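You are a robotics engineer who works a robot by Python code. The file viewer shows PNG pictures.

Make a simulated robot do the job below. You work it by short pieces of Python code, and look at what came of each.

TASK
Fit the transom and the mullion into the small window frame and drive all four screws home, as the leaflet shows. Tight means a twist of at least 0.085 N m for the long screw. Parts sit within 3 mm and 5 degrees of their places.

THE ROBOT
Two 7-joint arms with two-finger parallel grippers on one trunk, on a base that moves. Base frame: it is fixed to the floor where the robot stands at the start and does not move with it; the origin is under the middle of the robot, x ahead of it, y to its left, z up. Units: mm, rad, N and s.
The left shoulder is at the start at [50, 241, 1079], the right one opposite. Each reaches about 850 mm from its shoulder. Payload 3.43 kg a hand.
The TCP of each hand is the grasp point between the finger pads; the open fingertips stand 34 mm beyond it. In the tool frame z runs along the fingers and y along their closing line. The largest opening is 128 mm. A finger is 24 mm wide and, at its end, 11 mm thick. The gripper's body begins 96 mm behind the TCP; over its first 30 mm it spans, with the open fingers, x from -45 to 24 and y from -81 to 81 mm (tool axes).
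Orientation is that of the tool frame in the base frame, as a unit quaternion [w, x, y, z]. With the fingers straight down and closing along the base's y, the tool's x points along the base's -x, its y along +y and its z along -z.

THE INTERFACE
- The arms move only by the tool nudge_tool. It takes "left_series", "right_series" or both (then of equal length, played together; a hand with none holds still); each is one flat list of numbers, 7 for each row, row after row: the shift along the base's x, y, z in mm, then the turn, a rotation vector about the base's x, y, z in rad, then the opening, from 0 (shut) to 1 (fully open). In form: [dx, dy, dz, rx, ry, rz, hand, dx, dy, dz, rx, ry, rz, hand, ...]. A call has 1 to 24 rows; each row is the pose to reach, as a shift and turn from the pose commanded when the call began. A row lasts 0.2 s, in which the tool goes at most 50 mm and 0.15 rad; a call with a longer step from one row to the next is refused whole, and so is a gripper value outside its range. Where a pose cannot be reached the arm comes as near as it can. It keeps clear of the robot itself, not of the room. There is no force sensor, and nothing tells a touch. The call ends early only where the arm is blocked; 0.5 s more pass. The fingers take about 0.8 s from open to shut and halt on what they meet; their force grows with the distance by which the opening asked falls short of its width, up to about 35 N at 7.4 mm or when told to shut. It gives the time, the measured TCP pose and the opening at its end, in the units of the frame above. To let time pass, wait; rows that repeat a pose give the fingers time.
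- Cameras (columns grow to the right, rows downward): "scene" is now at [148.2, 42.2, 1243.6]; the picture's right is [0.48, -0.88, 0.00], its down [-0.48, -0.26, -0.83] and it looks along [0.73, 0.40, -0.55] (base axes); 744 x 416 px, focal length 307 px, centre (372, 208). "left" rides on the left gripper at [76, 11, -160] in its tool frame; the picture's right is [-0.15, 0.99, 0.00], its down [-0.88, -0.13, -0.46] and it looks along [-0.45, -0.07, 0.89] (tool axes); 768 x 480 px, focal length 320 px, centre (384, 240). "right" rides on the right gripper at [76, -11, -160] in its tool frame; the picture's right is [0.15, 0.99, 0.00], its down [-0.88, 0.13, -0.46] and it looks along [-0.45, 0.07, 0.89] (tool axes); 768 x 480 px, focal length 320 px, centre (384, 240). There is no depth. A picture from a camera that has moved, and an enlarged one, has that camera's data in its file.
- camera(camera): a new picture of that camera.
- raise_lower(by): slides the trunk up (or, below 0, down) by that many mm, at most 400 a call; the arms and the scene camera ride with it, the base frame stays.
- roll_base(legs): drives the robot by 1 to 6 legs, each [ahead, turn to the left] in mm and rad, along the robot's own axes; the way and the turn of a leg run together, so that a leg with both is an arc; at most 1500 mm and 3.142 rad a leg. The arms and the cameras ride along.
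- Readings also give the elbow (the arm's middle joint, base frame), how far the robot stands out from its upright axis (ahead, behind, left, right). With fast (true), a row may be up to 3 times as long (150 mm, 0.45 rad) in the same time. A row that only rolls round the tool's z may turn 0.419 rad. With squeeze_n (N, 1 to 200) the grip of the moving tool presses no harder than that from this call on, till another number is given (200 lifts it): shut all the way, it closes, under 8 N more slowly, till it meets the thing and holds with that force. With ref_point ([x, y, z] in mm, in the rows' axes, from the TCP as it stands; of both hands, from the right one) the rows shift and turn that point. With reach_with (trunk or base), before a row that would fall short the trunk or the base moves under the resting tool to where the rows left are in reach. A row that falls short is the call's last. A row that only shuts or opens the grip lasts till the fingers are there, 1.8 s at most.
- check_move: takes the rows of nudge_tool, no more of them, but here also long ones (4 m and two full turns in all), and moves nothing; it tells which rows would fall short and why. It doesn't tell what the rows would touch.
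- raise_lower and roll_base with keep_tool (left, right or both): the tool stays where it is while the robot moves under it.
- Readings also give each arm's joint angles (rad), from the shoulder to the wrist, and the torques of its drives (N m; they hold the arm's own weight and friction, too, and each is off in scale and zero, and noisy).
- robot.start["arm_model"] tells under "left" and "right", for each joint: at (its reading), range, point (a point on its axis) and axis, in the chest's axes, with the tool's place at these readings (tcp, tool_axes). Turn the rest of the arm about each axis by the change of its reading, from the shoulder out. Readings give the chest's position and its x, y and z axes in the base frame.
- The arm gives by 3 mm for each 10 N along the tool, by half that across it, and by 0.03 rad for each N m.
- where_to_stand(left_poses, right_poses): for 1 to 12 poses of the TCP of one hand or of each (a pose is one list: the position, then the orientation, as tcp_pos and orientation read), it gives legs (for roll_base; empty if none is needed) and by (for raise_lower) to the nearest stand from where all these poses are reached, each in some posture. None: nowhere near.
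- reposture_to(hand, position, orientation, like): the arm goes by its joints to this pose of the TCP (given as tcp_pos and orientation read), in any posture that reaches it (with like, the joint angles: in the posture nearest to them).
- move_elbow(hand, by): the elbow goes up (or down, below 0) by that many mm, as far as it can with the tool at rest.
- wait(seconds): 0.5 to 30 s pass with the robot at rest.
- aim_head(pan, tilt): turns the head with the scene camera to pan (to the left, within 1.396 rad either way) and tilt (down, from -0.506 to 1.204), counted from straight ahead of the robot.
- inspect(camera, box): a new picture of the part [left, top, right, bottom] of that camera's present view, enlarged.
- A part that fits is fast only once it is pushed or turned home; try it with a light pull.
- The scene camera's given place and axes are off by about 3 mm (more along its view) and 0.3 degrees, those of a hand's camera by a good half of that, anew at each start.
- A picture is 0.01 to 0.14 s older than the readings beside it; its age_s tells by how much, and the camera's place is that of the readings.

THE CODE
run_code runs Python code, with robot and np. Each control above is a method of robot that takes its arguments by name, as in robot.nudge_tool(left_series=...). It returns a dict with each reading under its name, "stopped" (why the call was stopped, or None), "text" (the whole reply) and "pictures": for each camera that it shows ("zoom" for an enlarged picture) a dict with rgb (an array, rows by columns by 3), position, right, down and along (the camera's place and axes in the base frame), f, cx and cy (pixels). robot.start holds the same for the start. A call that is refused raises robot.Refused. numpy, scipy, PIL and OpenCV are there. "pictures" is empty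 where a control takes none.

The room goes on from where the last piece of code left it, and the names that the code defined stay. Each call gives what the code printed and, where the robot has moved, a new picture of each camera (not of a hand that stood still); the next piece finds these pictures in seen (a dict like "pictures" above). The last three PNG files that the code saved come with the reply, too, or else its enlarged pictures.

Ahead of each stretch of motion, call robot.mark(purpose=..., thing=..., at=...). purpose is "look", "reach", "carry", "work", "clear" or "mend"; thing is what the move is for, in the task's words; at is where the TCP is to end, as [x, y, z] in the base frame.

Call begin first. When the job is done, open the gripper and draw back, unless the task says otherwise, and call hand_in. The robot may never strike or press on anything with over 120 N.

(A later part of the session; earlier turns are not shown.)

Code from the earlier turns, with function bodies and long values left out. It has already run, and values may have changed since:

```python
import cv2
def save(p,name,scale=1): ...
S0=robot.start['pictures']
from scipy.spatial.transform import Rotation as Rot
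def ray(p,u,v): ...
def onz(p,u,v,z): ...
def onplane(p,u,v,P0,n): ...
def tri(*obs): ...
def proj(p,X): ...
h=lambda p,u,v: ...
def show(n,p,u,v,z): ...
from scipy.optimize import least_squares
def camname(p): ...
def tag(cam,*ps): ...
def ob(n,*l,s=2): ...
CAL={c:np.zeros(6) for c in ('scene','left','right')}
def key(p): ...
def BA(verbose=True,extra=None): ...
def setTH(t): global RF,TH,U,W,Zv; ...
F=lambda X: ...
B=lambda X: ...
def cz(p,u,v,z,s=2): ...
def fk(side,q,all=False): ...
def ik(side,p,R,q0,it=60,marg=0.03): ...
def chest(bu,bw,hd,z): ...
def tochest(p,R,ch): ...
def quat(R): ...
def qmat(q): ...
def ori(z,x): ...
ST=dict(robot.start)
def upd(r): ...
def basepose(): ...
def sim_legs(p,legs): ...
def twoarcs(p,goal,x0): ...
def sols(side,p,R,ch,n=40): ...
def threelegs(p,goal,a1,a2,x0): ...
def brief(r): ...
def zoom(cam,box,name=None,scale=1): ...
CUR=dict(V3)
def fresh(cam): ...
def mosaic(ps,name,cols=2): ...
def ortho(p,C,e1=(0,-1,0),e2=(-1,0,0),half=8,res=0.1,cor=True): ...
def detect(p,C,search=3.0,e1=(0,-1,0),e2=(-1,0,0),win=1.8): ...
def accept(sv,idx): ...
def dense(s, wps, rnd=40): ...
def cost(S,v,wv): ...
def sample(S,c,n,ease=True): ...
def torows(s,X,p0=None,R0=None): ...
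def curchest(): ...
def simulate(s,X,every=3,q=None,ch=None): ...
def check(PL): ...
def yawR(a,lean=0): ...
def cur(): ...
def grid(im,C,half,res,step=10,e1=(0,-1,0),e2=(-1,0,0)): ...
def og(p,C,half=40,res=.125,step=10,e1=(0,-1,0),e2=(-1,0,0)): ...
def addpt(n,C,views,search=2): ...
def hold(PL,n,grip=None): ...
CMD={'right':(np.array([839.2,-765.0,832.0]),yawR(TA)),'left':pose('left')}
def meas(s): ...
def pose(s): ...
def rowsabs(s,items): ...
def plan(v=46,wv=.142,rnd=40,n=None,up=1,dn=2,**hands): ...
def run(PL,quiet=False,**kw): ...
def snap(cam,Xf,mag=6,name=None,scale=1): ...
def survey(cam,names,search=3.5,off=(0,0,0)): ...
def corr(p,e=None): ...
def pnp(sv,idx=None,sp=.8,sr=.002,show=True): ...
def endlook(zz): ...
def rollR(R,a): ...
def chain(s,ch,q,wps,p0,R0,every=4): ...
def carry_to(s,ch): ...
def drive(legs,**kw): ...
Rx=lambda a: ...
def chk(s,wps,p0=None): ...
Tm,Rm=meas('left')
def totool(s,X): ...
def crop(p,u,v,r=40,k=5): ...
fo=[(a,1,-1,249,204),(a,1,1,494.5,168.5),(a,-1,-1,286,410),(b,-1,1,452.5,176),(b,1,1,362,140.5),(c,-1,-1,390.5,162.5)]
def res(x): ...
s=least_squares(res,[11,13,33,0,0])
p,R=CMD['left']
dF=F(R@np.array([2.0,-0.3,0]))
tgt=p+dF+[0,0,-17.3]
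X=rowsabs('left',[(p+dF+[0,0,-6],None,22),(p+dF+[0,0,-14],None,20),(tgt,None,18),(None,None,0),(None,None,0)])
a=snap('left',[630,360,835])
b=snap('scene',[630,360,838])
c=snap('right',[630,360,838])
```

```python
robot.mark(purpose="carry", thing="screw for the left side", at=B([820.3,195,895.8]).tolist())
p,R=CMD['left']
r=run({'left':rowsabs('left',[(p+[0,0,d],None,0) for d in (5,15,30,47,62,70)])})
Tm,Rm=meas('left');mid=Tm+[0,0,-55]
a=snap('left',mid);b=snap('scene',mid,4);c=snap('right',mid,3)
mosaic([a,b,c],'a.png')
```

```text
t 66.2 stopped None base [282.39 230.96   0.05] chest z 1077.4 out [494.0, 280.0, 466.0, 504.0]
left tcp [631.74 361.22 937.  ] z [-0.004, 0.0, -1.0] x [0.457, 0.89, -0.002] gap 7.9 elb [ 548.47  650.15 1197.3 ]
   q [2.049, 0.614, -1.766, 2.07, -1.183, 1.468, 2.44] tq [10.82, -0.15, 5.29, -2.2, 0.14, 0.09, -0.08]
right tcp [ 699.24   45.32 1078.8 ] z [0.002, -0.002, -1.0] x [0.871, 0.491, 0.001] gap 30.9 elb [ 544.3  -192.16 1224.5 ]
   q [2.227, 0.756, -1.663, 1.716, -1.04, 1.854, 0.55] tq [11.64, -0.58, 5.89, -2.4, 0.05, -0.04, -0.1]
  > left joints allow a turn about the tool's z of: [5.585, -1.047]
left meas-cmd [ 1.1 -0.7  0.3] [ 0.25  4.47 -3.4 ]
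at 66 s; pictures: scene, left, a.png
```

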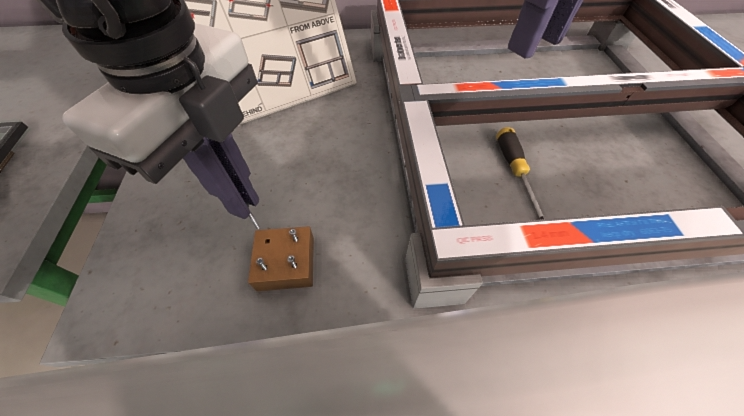

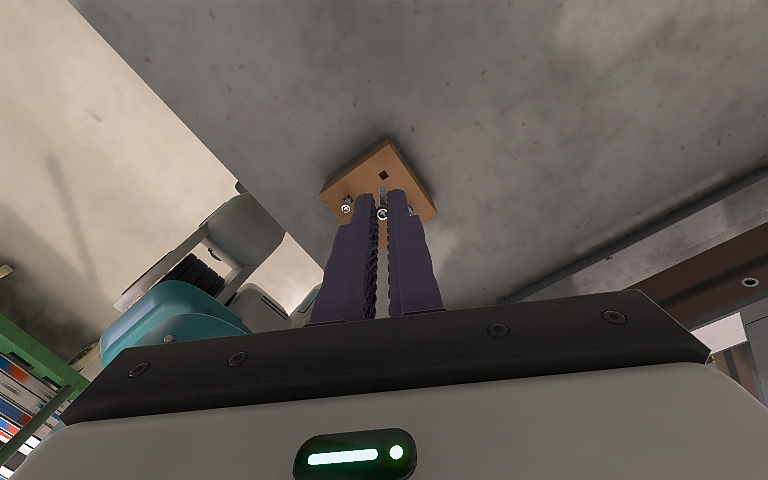

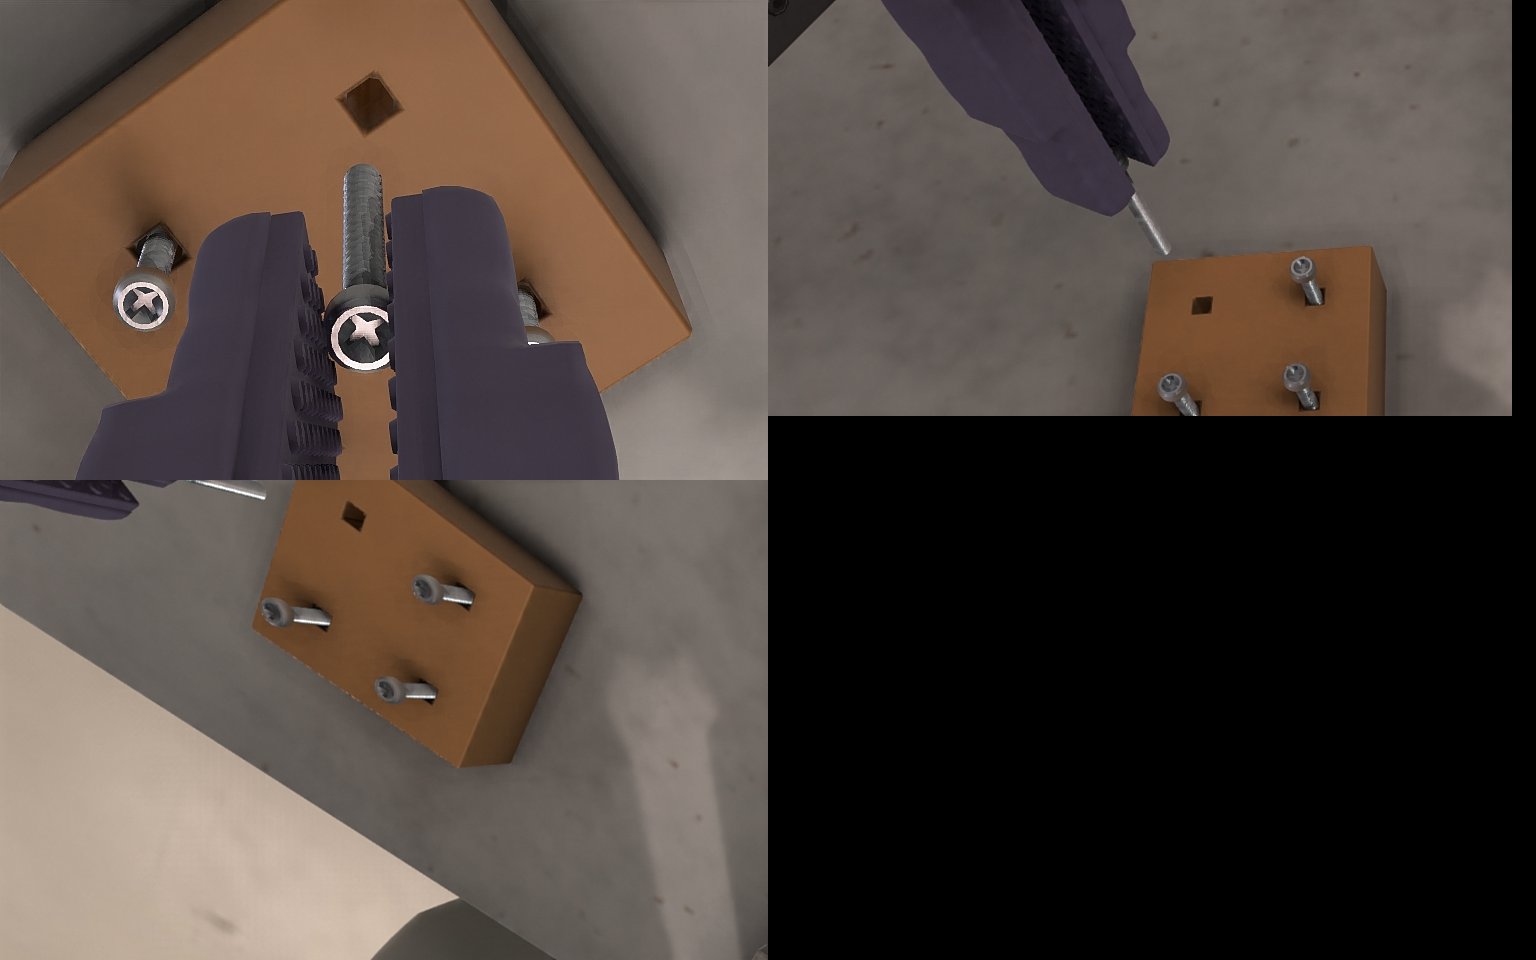

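```python
X,e=tri((corr(a),362,182),(corr(b),398,250),(corr(c),260,11));print('tip',totool('left',X),e)
Tm,Rm=meas('left')
hd=totool('left',onplane(corr(a),362,338,B(Tm)+Rm[:,2]*27.1,Rm[:,2]));print('head top',hd)
for L in (70,75,80): print(L,totool('left',onplane(corr(a),362,182,B(Tm)+Rm[:,2]*L,Rm[:,2])))
def axR(zdir,xdir0,roll): return rollR(ori(zdir,xdir0),roll)
RH=axR([0,-1,0],[0,0,-1],-1.1)
print((RF.T@RH).round(2))
PL=plan(rnd=30,left=[([700,335,945],None,0)][:0]+[([760,290,925],Rot.from_rotvec(Rot.from_matrix(RH@CMD['left'][1].T).as_rotvec()*.75).as_matrix()@CMD['left'][1],0),([820,236,896],RH,0)])
X=PL['left'];print(len(X));simulate('left',X,2);check(PL)
for x in X:
    R=RF.T@Rot.from_quat(x[3:7]).as_matrix();print((x[:3]+R[:,2]*78).round(0),(x[:3]+R@[76,11,-160]).round(0),(x[:3]+R@[0,0,-236]).round(0))
```

```text
tip [-0.81 -1.45 80.11] [1.03 0.76 0.42]
head top [-0.57 -2.22 27.1 ]
70 [ 2.49 -1.95 70.  ]
75 [ 0.89 -2.21 75.  ]
80 [-0.71 -2.48 80.  ]
[[-0.89  0.45  0.  ]
 [-0.   -0.   -1.  ]
 [-0.45 -0.89  0.  ]]
17
1 [647. 353. 935.] [ 1.98  0.64 -1.76  1.95 -1.09  1.44  2.42] 0.0 elb [ 551.  656. 1179.]
3 [670. 340. 933.] [ 1.89  0.66 -1.74  1.78 -0.96  1.4   2.39] 0.0 elb [ 556.  661. 1154.]
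5 [692. 328. 931.] [ 1.78  0.67 -1.72  1.63 -0.83  1.37  2.37] 0.0 elb [ 561.  663. 1129.]
7 [714. 316. 929.] [ 1.68  0.67 -1.69  1.5  -0.69  1.32  2.37] 0.0 elb [ 565.  664. 1102.]
9 [736. 303. 927.] [ 1.56  0.67 -1.65  1.4  -0.54  1.27  2.39] 0.0 elb [ 566.  663. 1074.]
11 [759. 290. 924.] [ 1.45  0.66 -1.6   1.33 -0.4   1.19  2.4 ] 0.0 elb [ 565.  662. 1045.]
13 [789. 264. 911.] [ 1.31  0.6  -1.55  1.24 -0.26  1.09  2.4 ] 0.0 elb [ 570.  646. 1009.]
15 [815. 241. 898.] [ 1.2   0.53 -1.49  1.17 -0.14  1.    2.39] 0.0 elb [571. 627. 977.]
16 [820. 236. 896.] [ 1.17  0.51 -1.48  1.16 -0.12  0.98  2.39] 0.0 elb [571. 623. 971.]
every row is in reach
[633. 356. 858.] [ 684.  430. 1092.] [ 645.  368. 1172.]
[639. 343. 858.] [ 701.  439. 1081.] [ 673.  382. 1168.]
[645. 330. 859.] [ 715.  448. 1068.] [ 699.  396. 1161.]
[652. 317. 861.] [ 728.  456. 1054.] [ 723.  411. 1152.]
[660. 304. 863.] [ 738.  464. 1039.] [ 744.  426. 1140.]
[668. 291. 867.] [ 747.  470. 1023.] [ 763.  441. 1126.]
[678. 278. 871.] [ 753.  474. 1006.] [ 779.  455. 1109.]
[688. 265. 876.] [757. 477. 989.] [ 793.  468. 1091.]
[699. 253. 881.] [759. 478. 972.] [ 803.  480. 1071.]
[712. 241. 886.] [760. 477. 956.] [ 811.  490. 1050.]
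[725. 230. 892.] [759. 474. 940.] [ 815.  498. 1029.]
[740. 219. 898.] [758. 467. 924.] [ 818.  503. 1006.]
[758. 204. 899.] [758. 454. 905.] [821. 501. 979.]
[778. 188. 898.] [758. 437. 885.] [823. 494. 950.]
[799. 172. 897.] [758. 417. 868.] [822. 485. 923.]
[813. 163. 896.] [757. 403. 857.] [821. 476. 905.]
[820. 158. 896.] [757. 396. 852.] [820. 472. 896.]
at 66 s; pictures: scene
```

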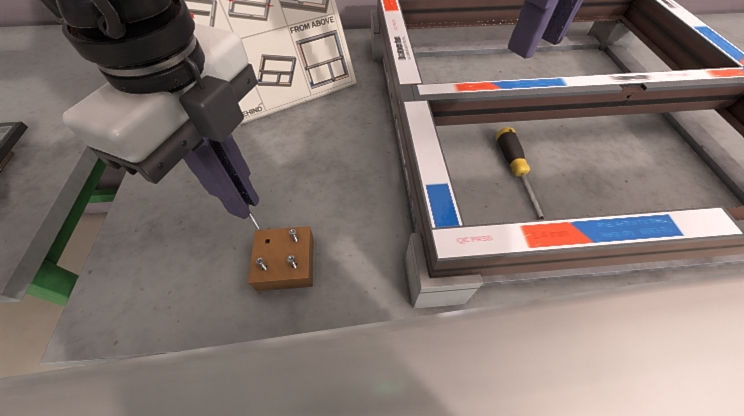

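```python
MOUNT={}
for s in('left','right'):
    p=S0[s];T=np.array(robot.start[s+'_tcp_pos']);R=qmat(robot.start[s+'_orientation'])
    MOUNT[s]=(R.T@(p['position']-T),R.T@np.array([p['right'],p['down'],p['along']]).T);print(s,MOUNT[s][0],MOUNT[s][1].round(4).tolist())
print('now',Rm.T@(a['position']-B(Tm)),(Rm.T@np.array([a['right'],a['down'],a['along']]).T).round(4).tolist())
p=CUR['left'];print(F(p['position']),F(a['position']))
# samples of the mount from the triangulation pose
def toolpic(p):
    t,R=MOUNT[p['cam']];q=dict(p);q['position']=t;q['right'],q['down'],q['along']=R.T
    return corr(q,CAL[p['cam']])
def tz(p,u,v,z): return onplane(toolpic(p),u,v,[0,0,z],np.array([0,0,1.]))
print(tz(a,362,338,27.1),tz(a,362,182,80))
print('pad corners',tz(a,304,211,31),tz(a,391,197,31))
```

```text
left [  74.78   11.3  -159.55] [[-0.1486, -0.8807, -0.4498], [0.9889, -0.1323, -0.0677], [0.0001, -0.4549, 0.8905]]
right [  74.58  -10.6  -160.85] [[0.1461, -0.8819, -0.4482], [0.9893, 0.1293, 0.0679], [-0.0019, -0.4533, 0.8913]]
now [  76.55    9.53 -158.28] [[-0.147, -0.8799, -0.4516], [0.9891, -0.1311, -0.0667], [-0.0006, -0.4566, 0.8897]]
[ 675.87  424.94 1095.1 ] [ 675.87  424.94 1095.1 ]
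[-2.42 -0.72 27.1 ] [-2.36 -0.98 80.  ]
pad corners [11.   -4.79 31.  ] [11.14  4.39 31.  ]
at 66 s; pictures: none, as the robot has not moved
```

```python
def nominal(sg):
    al=np.array([-.4502,-sg*.0672,.8904]);rt=np.array([-sg*.1476,.9890,0]);al/=np.linalg.norm(al);rt-=al*(rt@al);rt/=np.linalg.norm(rt)
    return np.array([76.,sg*11,-160]),np.array([rt,np.cross(al,rt),al]).T
MOUNT={'left':nominal(1),'right':nominal(-1)}
c1,c2=tz(a,304,211,31),tz(a,391,197,31);print(c1,c2)
MOUNT['left']=(MOUNT['left'][0]+[11.94-(c1[0]+c2[0])/2,-(c1[1]+c2[1])/2,0],MOUNT['left'][1]);print(MOUNT['left'][0])
tipT=tz(a,362,182,80);print(tz(a,362,338,27.1),tipT)
HL=np.array([820.2,149.7,895.7])
RH=axR([0,-1,0],[0,0,-1],-1.4)
pre=HL+[0,8,0]-F(RH@tipT)
PL=plan(rnd=30,left=[([760,292,928],Rot.from_rotvec(Rot.from_matrix(RH@CMD['left'][1].T).as_rotvec()*.75).as_matrix()@CMD['left'][1],0),(pre,RH,0)])
print(len(PL['left']),pre);check(PL)
r=run(PL)
a=snap('left',HL+[0,15,0]);b=snap('scene',HL+[0,25,0]);c=snap('right',HL+[0,25,0])
mosaic([a,b,c],'a.png')
```

```text
[11.99 -5.05 31.  ] [12.14  4.15 31.  ]
[  75.88   11.45 -160.  ]
[-1.59 -0.52 27.1 ] [-1.5  -0.76 80.  ]
18 [818.85 237.7  894.69]
every row is in reach
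t 70.0 stopped None base [282.58 230.9    0.05] chest z 1077.4 out [597.0, 280.0, 439.0, 504.0]
left tcp [820.18 237.82 893.8 ] z [-0.003, -1.0, 0.003] x [-0.986, 0.002, -0.169] gap 7.9 elb [571.79 622.54 977.1 ]
   q [1.19, 0.511, -1.524, 1.148, -0.068, 0.988, 2.656] tq [14.26, 1.38, 6.1, 1.72, 1.06, 0.34, -0.05]
right tcp [ 699.34   45.3  1078.8 ] z [0.002, -0.002, -1.0] x [0.871, 0.491, 0.001] gap 30.9 elb [ 544.3  -192.16 1224.5 ]
   q [2.229, 0.756, -1.663, 1.716, -1.04, 1.854, 0.55] tq [11.47, -1.01, 5.59, -2.41, 0.04, -0.04, -0.09]
  > left joints allow a turn about the tool's z of: [6.109, -0.698]
left meas-cmd [ 1.33  0.12 -0.89] [-2.52  0.96 -2.52]
at 70 s; pictures: scene, left, a.png
```

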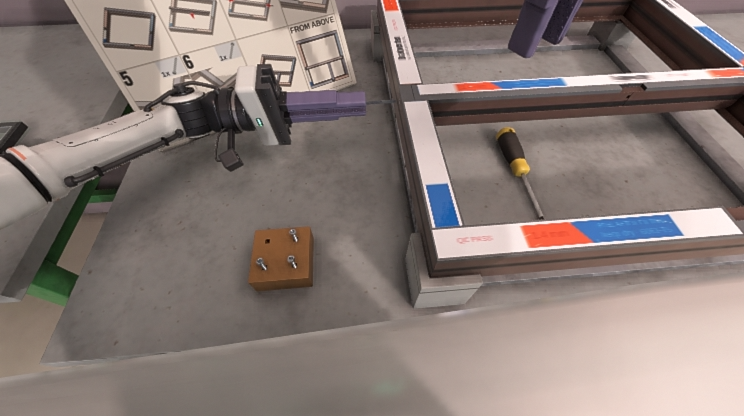

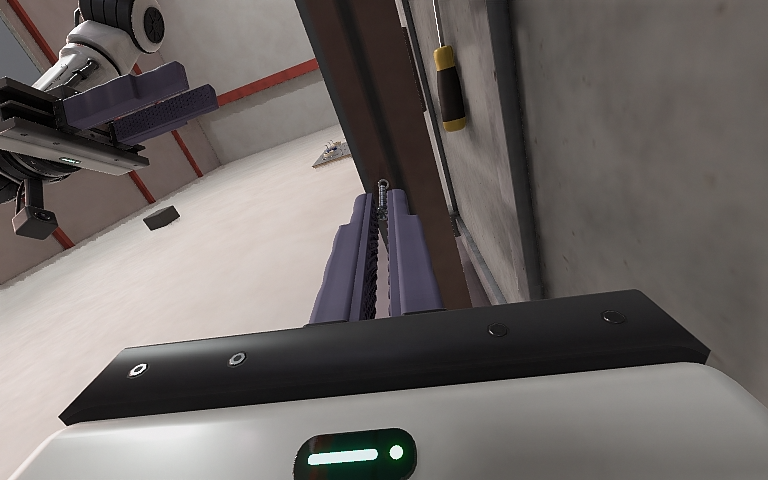

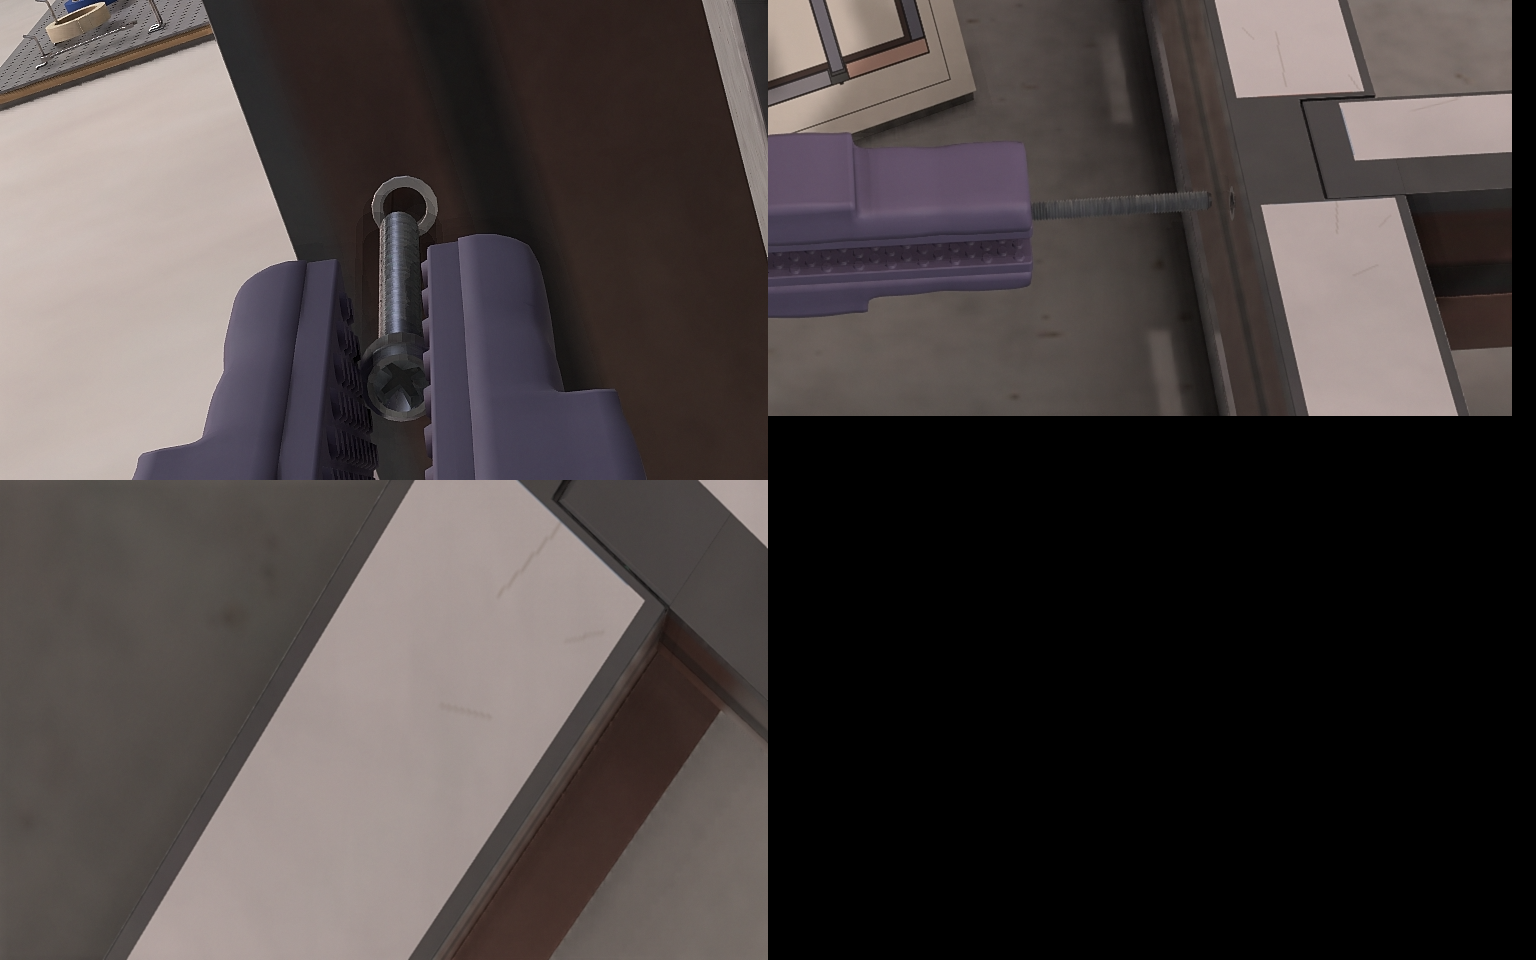

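```python
mosaic([crop(a,403,215,50,6),crop(b,450,202,25,12)],'a.png')
tipW=F(onplane(corr(b),441,199.5,B(HL),U));holeW=F(onplane(corr(b),463,203,B(HL),U));print(tipW,holeW)
gap=tipW[1]-holeW[1]
hT=tz(a,405,207,80+gap);tT=tz(a,399,229,80);print(gap,hT,tT,hT-tT,F(CMD['left'][1]@(hT-tT)))
print('ring dia',np.linalg.norm(tz(a,372,207,88)-tz(a,438,207,88)),np.linalg.norm(tz(a,383,207,88)-tz(a,427,207,88)))
```

```text
[820.2  156.06 896.92] [820.2  150.09 895.42]
5.96918614866135 [-0.41  0.31 85.97] [-1.39 -0.61 80.  ] [0.98 0.93 5.97] [-0.81 -5.97 -1.08]
ring dia 8.827096749991117 5.884731166608561
at 70 s; pictures: a.png
```

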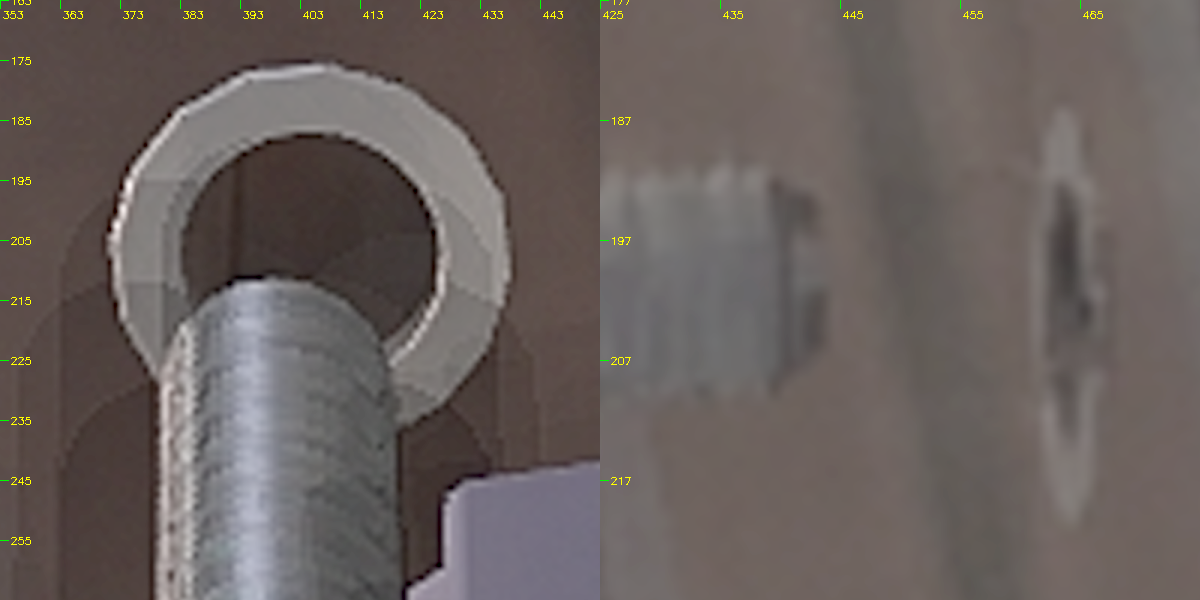

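```python
p,R=CMD['left']
r=run({'left':rowsabs('left',[(p+[-.6,-2.5,-.9],None,0),(p+[-.6,-5,-.9],None,0)])})
a=snap('left',HL+[0,15,0]);b=snap('scene',HL+[0,25,0])
ua=proj(corr(a),B(HL)).round().astype(int);ub=proj(corr(b),B(HL)).round().astype(int)
mosaic([crop(a,ua[0],ua[1],50,6),crop(b,ub[0]-5,ub[1],25,12)],'a.png')
```

```text
t 70.7 stopped None base [282.49 230.93   0.05] chest z 1077.4 out [596.0, 280.0, 437.0, 504.0]
left tcp [819.15 232.49 893.3 ] z [-0.001, -1.0, 0.003] x [-0.985, 0.001, -0.17] gap 7.9 elb [573.73 621.67 972.5 ]
   q [1.192, 0.504, -1.524, 1.152, -0.07, 0.976, 2.655] tq [14.72, 0.74, 5.84, 1.57, 0.97, 0.3, 0.0]
right tcp [ 699.24   45.32 1078.8 ] z [0.002, -0.002, -1.0] x [0.871, 0.491, 0.001] gap 30.9 elb [ 544.3  -192.16 1224.5 ]
   q [2.229, 0.756, -1.663, 1.716, -1.04, 1.854, 0.55] tq [11.57, -0.82, 5.55, -2.29, 0.04, -0.04, -0.16]
  > left joints allow a turn about the tool's z of: [6.109, -0.698]
left meas-cmd [ 0.9  -0.21 -0.49] [-2.84 -0.42 -1.14]
at 71 s; pictures: scene, left, a.png
```

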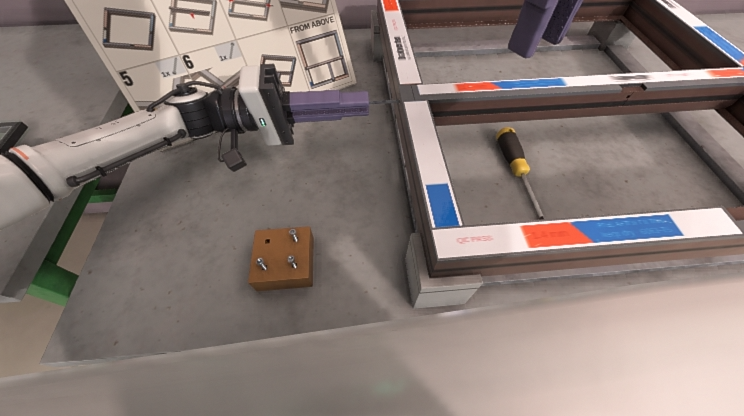

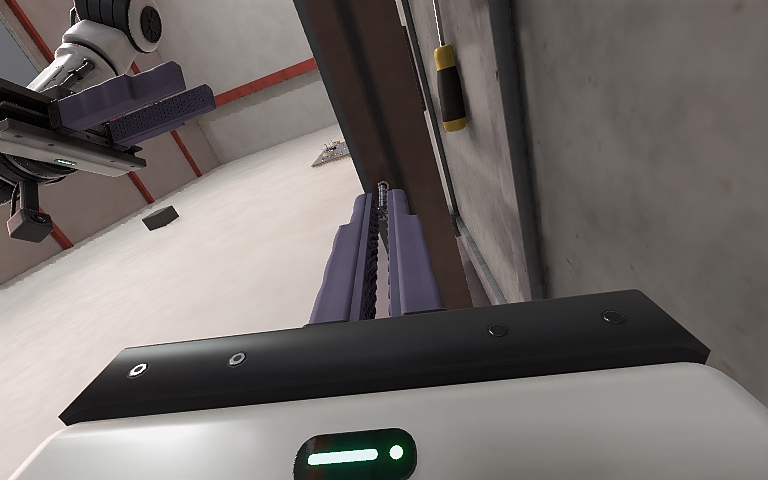

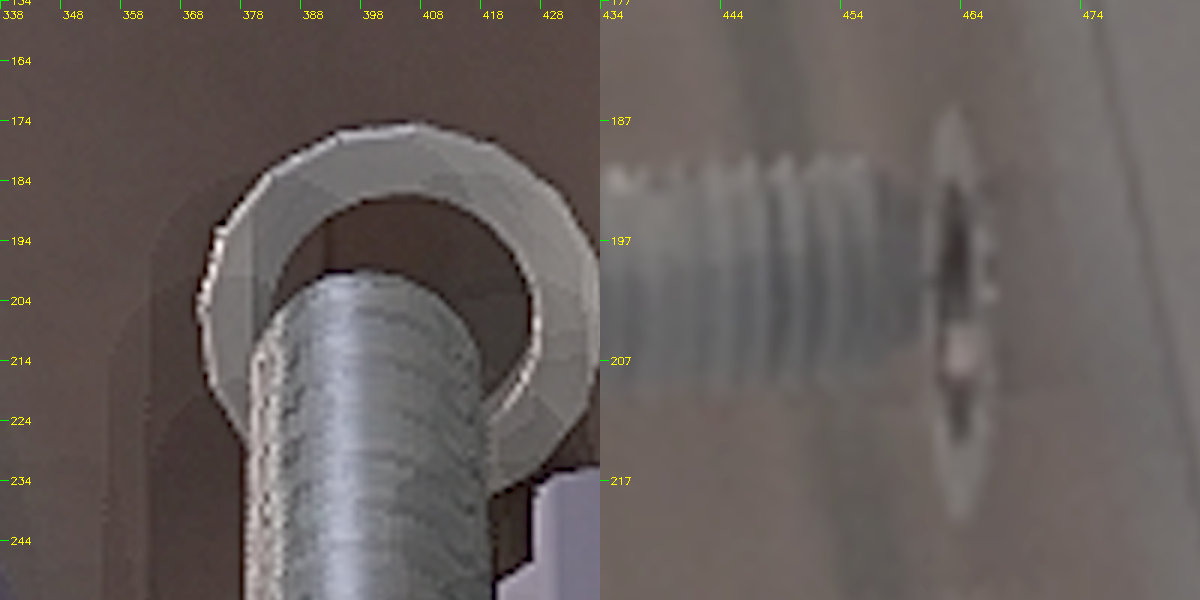

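```python
p,R=CMD['left']
r=run({'left':rowsabs('left',[(p+[-.7,0,-1.3],None,0),(p+[-.7,-1,-1.3],None,0),(p+[-.7,-3.5,-1.2],None,0),(p+[-.7,-7,-1.1],None,0)])})
def lookL():
    global a,b
    a=snap('left',HL+[0,15,0]);b=snap('scene',HL+[0,25,0])
    ua=proj(corr(a),B(HL)).round().astype(int);ub=proj(corr(b),B(HL)).round().astype(int)
    mosaic([a,b,crop(a,400,ua[1]+15,60,4),crop(b,ub[0]-30,ub[1],60,4)],'a.png')
lookL()
```

```text
t 71.9 stopped None base [282.49 230.93   0.05] chest z 1077.4 out [594.0, 280.0, 434.0, 504.0]
left tcp [817.3  223.97 892.5 ] z [-0.001, -1.0, 0.003] x [-0.985, 0.001, -0.17] gap 7.9 elb [574.49 617.49 972.6 ]
   q [1.187, 0.492, -1.525, 1.159, -0.07, 0.956, 2.651] tq [14.18, 1.29, 5.89, 1.98, 0.96, 0.3, -0.03]
right tcp [ 699.24   45.32 1078.8 ] z [0.002, -0.002, -1.0] x [0.871, 0.491, 0.001] gap 30.9 elb [ 544.3  -192.16 1224.5 ]
   q [2.229, 0.756, -1.663, 1.716, -1.04, 1.854, 0.55] tq [11.45, -0.86, 5.51, -2.33, 0.03, -0.05, -0.15]
  > left joints allow a turn about the tool's z of: [6.109, -0.698]
left meas-cmd [-0.25 -1.73 -0.19] [-2.84 -0.42 -1.14]
at 72 s; pictures: scene, left, a.png
```

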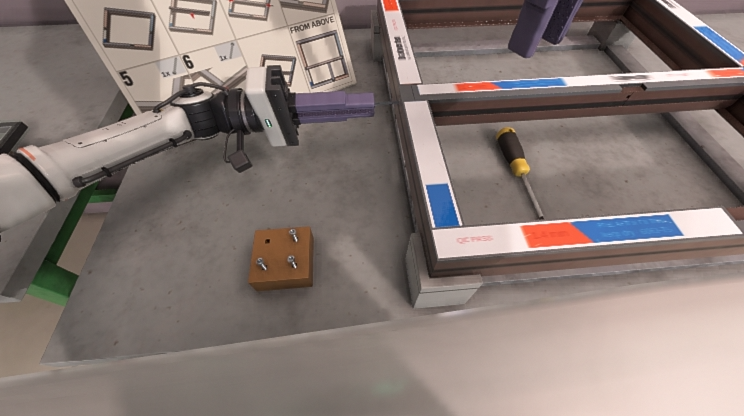

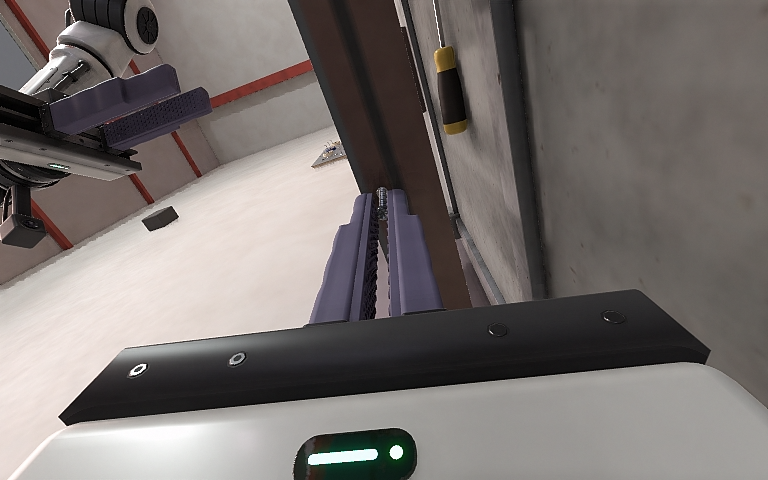

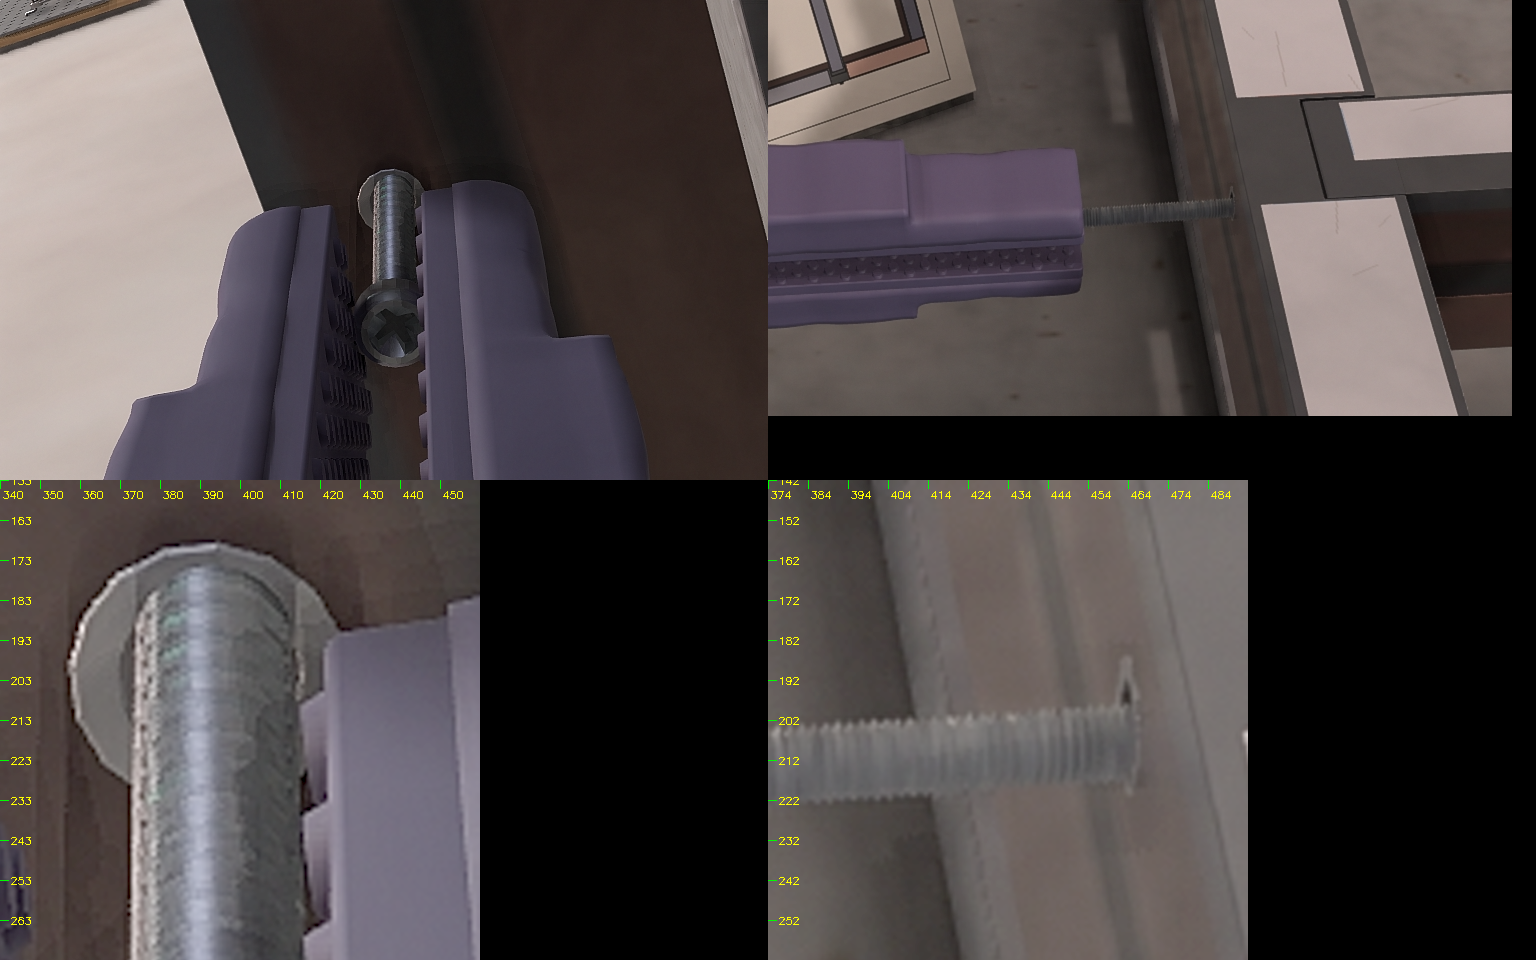

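```python
p,R=CMD['left']
def prot(b,u_tip,v_tip): return F(onplane(corr(b),u_tip,v_tip,B(HL),U))[1]
r=run({'left':rowsabs('left',[(p+[.8,-d,.4],None,0) for d in (3,9,16,23,28,31)])})
def lookL():
    global a,b
    a=snap('left',HL+[0,8,0]);b=snap('scene',HL+[0,12,0])
    ua=proj(corr(a),B(HL)).round().astype(int);ub=proj(corr(b),B(HL)).round().astype(int)
    mosaic([crop(a,385,ua[1]+15,100,3),crop(b,ub[0]-25,ub[1],50,6)],'a.png')
lookL()
```

```text
t 73.4 stopped None base [282.39 230.96   0.05] chest z 1077.4 out [594.0, 280.0, 416.0, 504.0]
left tcp [818.34 193.89 893.6 ] z [-0.001, -1.0, 0.003] x [-0.985, 0.001, -0.17] gap 7.9 elb [581.76 600.59 972.2 ]
   q [1.19, 0.428, -1.527, 1.143, -0.073, 0.908, 2.655] tq [15.2, 0.63, 5.6, 1.68, 0.89, 0.29, 0.05]
right tcp [ 699.24   45.32 1078.8 ] z [0.002, -0.002, -1.0] x [0.871, 0.491, 0.001] gap 30.9 elb [ 544.3  -192.16 1224.5 ]
   q [2.229, 0.756, -1.663, 1.716, -1.04, 1.854, 0.55] tq [11.53, -0.74, 5.76, -2.35, 0.02, -0.06, -0.12]
  > left joints allow a turn about the tool's z of: [6.109, -0.698]
left meas-cmd [-0.01 -0.81  0.51] [-2.84 -0.42 -1.14]
at 73 s; pictures: scene, left, a.png
```

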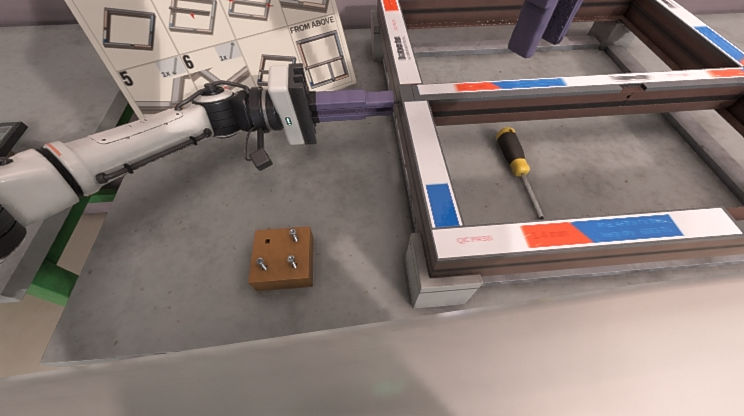

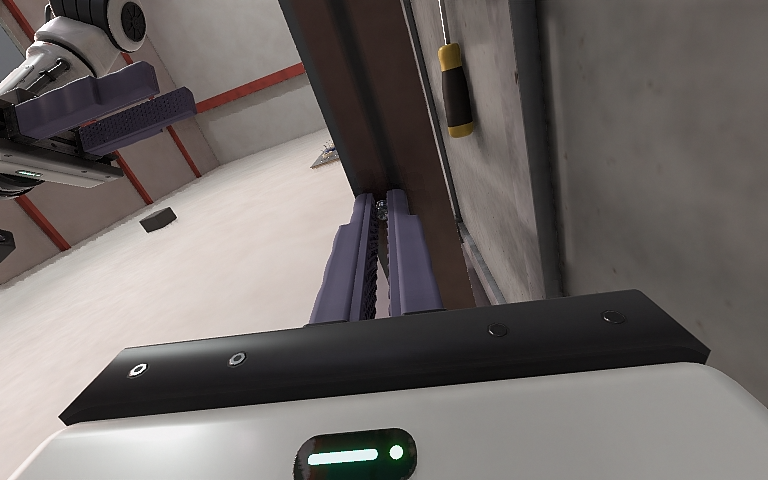

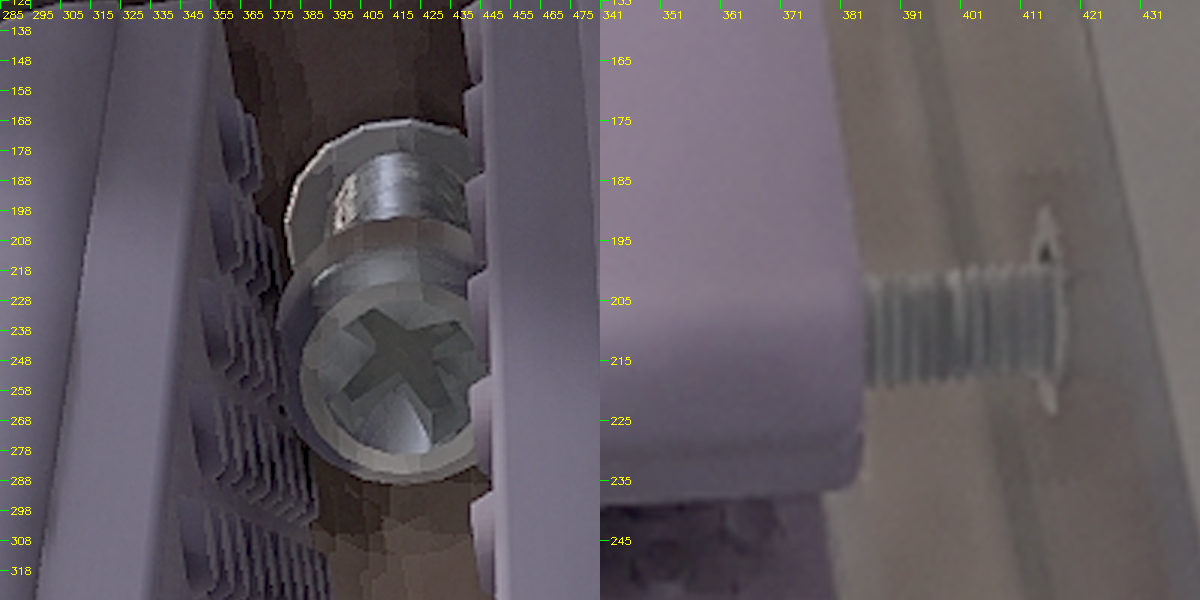

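```python
def wrench(s,dtq):
    # least-squares force (frame axes) that the hand exerts, from a change of the joint torques
    q=np.array(ST[s+'_joint angles']);T,RT,pts,axs=fk(s,q,True);ch=curchest()
    Tp=T+RT[:,2]*30;J=np.cross(axs,Tp-pts)/1000;wt=1/np.array([.5,.5,.3,.3,.08,.08,.05])
    return F(ch[1]@np.linalg.lstsq(J*wt[:,None],np.array(dtq)*wt,rcond=None)[0])
tq0=np.array(ST['left_joint torques'])
def onaxis(p,u,v,x=-1.4):
    return onplane(toolpic(p),u,v,[x,0,0],np.array([1.,0,0]))
print('ring',onaxis(a,418,204),'head',onaxis(a,417,254))
p,R=CMD['left']
r=run({'left':rowsabs('left',[(p+[0,-d,0],None,0) for d in (1.5,3,4.5)])})
print('force',wrench('left',np.array(ST['left_joint torques'])-tq0))
lookL()
```

```text
ring [-1.4  -0.33 41.22] head [-1.4  -0.38 26.6 ]
t 74.2 stopped None base [282.49 230.93   0.05] chest z 1077.4 out [594.0, 280.0, 413.0, 504.0]
left tcp [817.49 189.86 893.9 ] z [-0.001, -1.0, 0.003] x [-0.985, 0.001, -0.17] gap 7.9 elb [585.09 599.51 969.7 ]
   q [1.19, 0.421, -1.527, 1.143, -0.073, 0.899, 2.655] tq [14.83, 0.79, 5.3, 2.16, 0.75, 0.31, 0.04]
right tcp [ 699.24   45.32 1078.8 ] z [0.002, -0.002, -1.0] x [0.871, 0.491, 0.001] gap 30.9 elb [ 544.3  -192.16 1224.5 ]
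   q [2.229, 0.756, -1.663, 1.716, -1.04, 1.854, 0.55] tq [11.62, -0.69, 5.67, -2.33, 0.05, -0.05, -0.11]
  > left joints allow a turn about the tool's z of: [6.109, -0.698]
left meas-cmd [-0.86 -0.34  0.81] [-2.84 -0.42 -1.14]
force [-0.36 -0.42 -0.55]
at 74 s; pictures: scene, left, a.png
```

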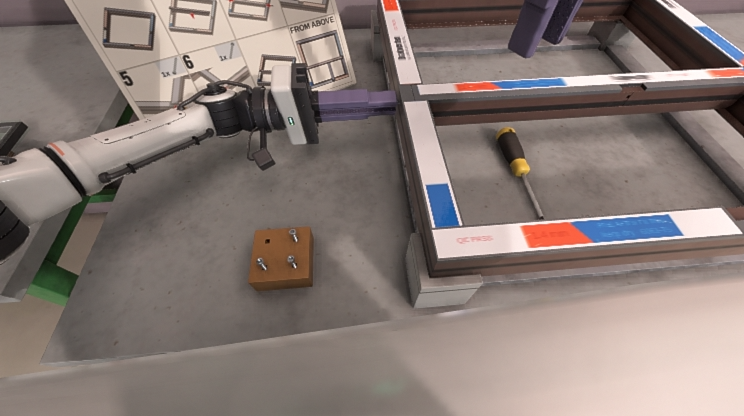

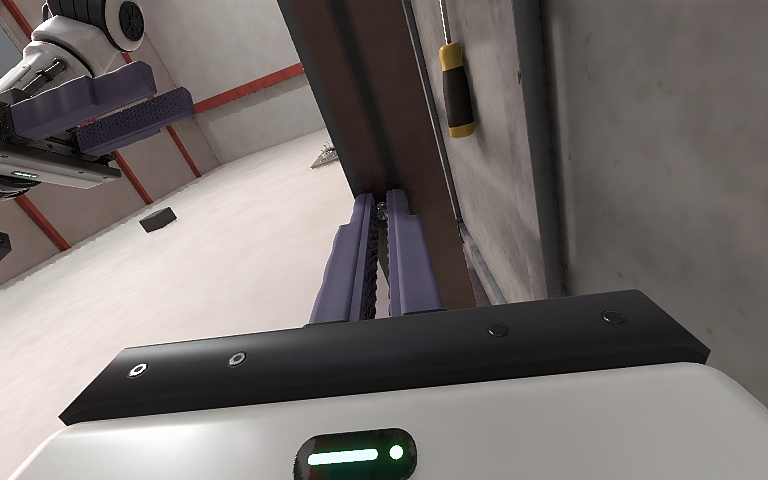

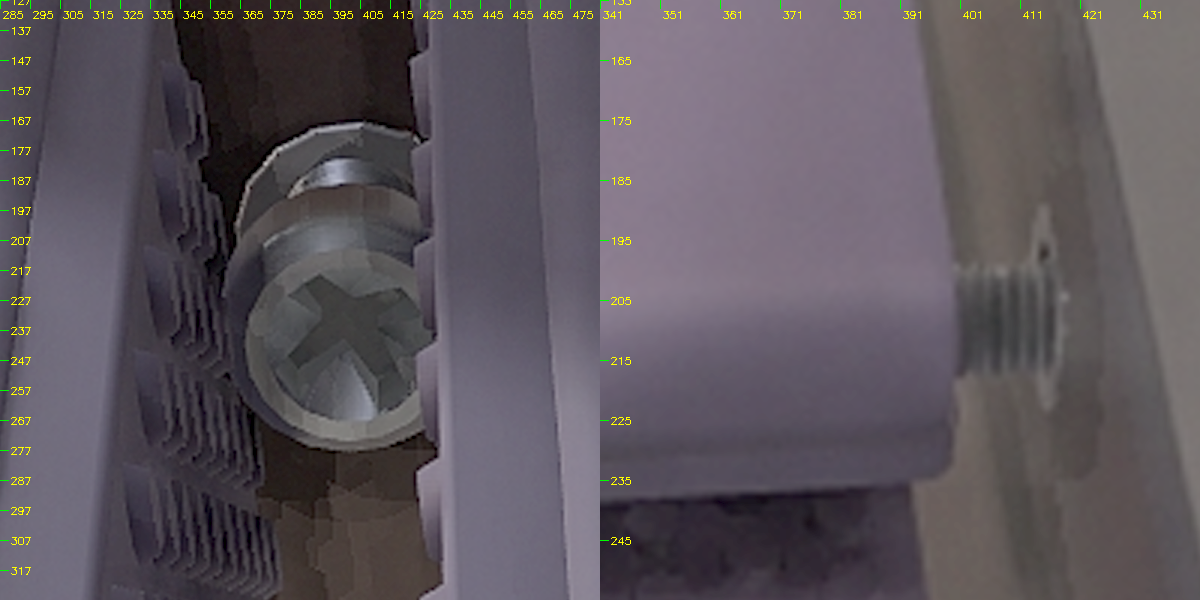

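```python
print('ring',onaxis(a,401,204),'head',onaxis(a,399,242))
p,R=CMD['left']
r=run({'left':rowsabs('left',[(p+[0,-d,0],None,0) for d in (1.2,2.5)])})
print('force',wrench('left',np.array(ST['left_joint torques'])-tq0))
lookL()
```

```text
ring [-1.4  -0.2  37.49] head [-1.4  -0.38 26.6 ]
t 74.9 stopped None base [282.28 231.3    0.05] chest z 1077.4 out [594.0, 280.0, 413.0, 503.0]
left tcp [818.45 189.59 893.1 ] z [-0.0, -1.0, 0.006] x [-0.985, -0.001, -0.171] gap 7.9 elb [584.87 596.24 970.  ]
   q [1.187, 0.415, -1.524, 1.138, -0.07, 0.901, 2.651] tq [14.09, -1.47, 4.43, 2.36, 0.38, -0.08, 0.05]
right tcp [ 699.07   45.79 1078.9 ] z [0.002, -0.002, -1.0] x [0.871, 0.491, 0.001] gap 30.9 elb [ 544.3  -192.16 1224.5 ]
   q [2.227, 0.756, -1.663, 1.716, -1.04, 1.852, 0.55] tq [11.66, -0.89, 5.55, -2.5, 0.06, -0.02, -0.11]
  > left joints allow a turn about the tool's z of: [6.109, -0.698]
left meas-cmd [0.1  1.89 0.01] [-5.94 -1.4   0.  ]
force [ 0.56 -5.1  -2.61]
at 75 s; pictures: scene, a.png
```

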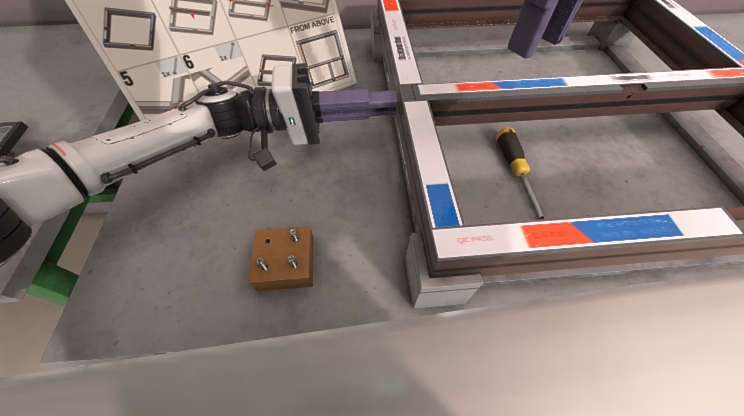

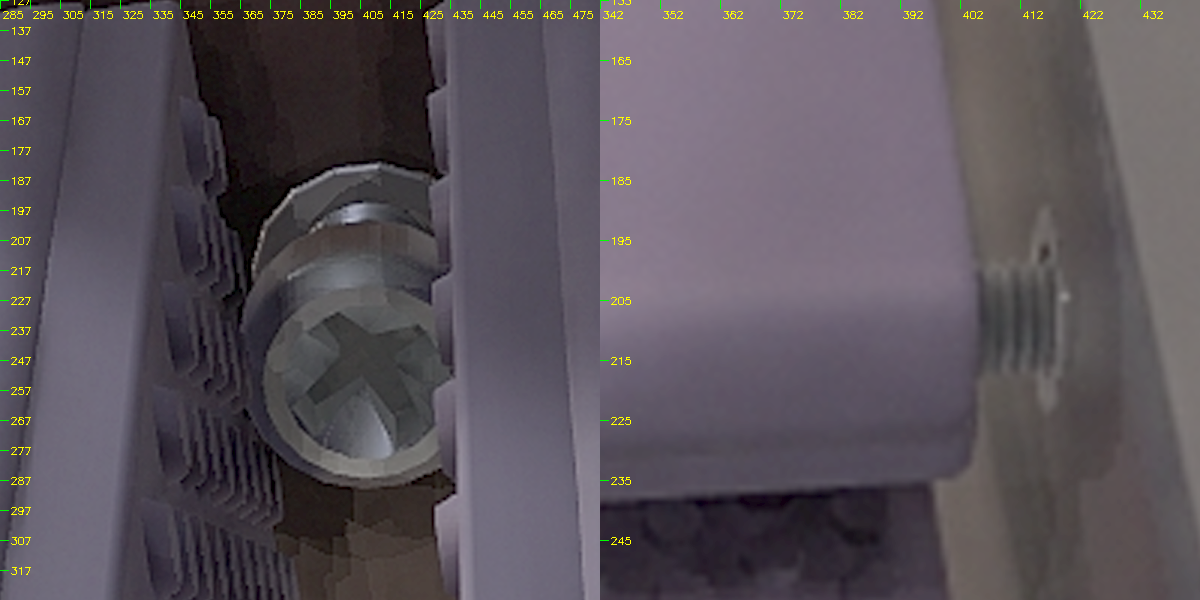

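```python
Tm,Rm=meas('left')
camp=Tm+F(Rm@[85,11,-170]);hb=snap('scene',camp,4)
im=np.asarray(hb['rgb']).copy();t,Rc=MOUNT['left']
def drawbox(im,p,T,R,t,Rc,cx,hx,hy,z0,z1):
    P=np.array([[cx+sx*hx,sy*hy,z] for z in(z0,z1) for sx,sy in((-1,-1),(1,-1),(1,1),(-1,1))]);Pt=t+P@Rc.T
    uv=proj(corr(p),B(T)+Pt@R.T).round().astype(int)
    for i,j in [(0,1),(1,2),(2,3),(3,0),(4,5),(5,6),(6,7),(7,4),(0,4),(1,5),(2,6),(3,7)]: cv2.line(im,tuple(uv[i].tolist()),tuple(uv[j].tolist()),(0,255,0),1)
    return np.hypot(Pt[:,0],Pt[:,1]).max()
print(drawbox(im,hb,Tm,Rm,t,Rc,-9,21,21,2,-21))
save(np.vstack([np.asarray(hb['rgb']),im]),'a.png',1.5)
```

```text
109.15954200155186
at 75 s; pictures: a.png
```

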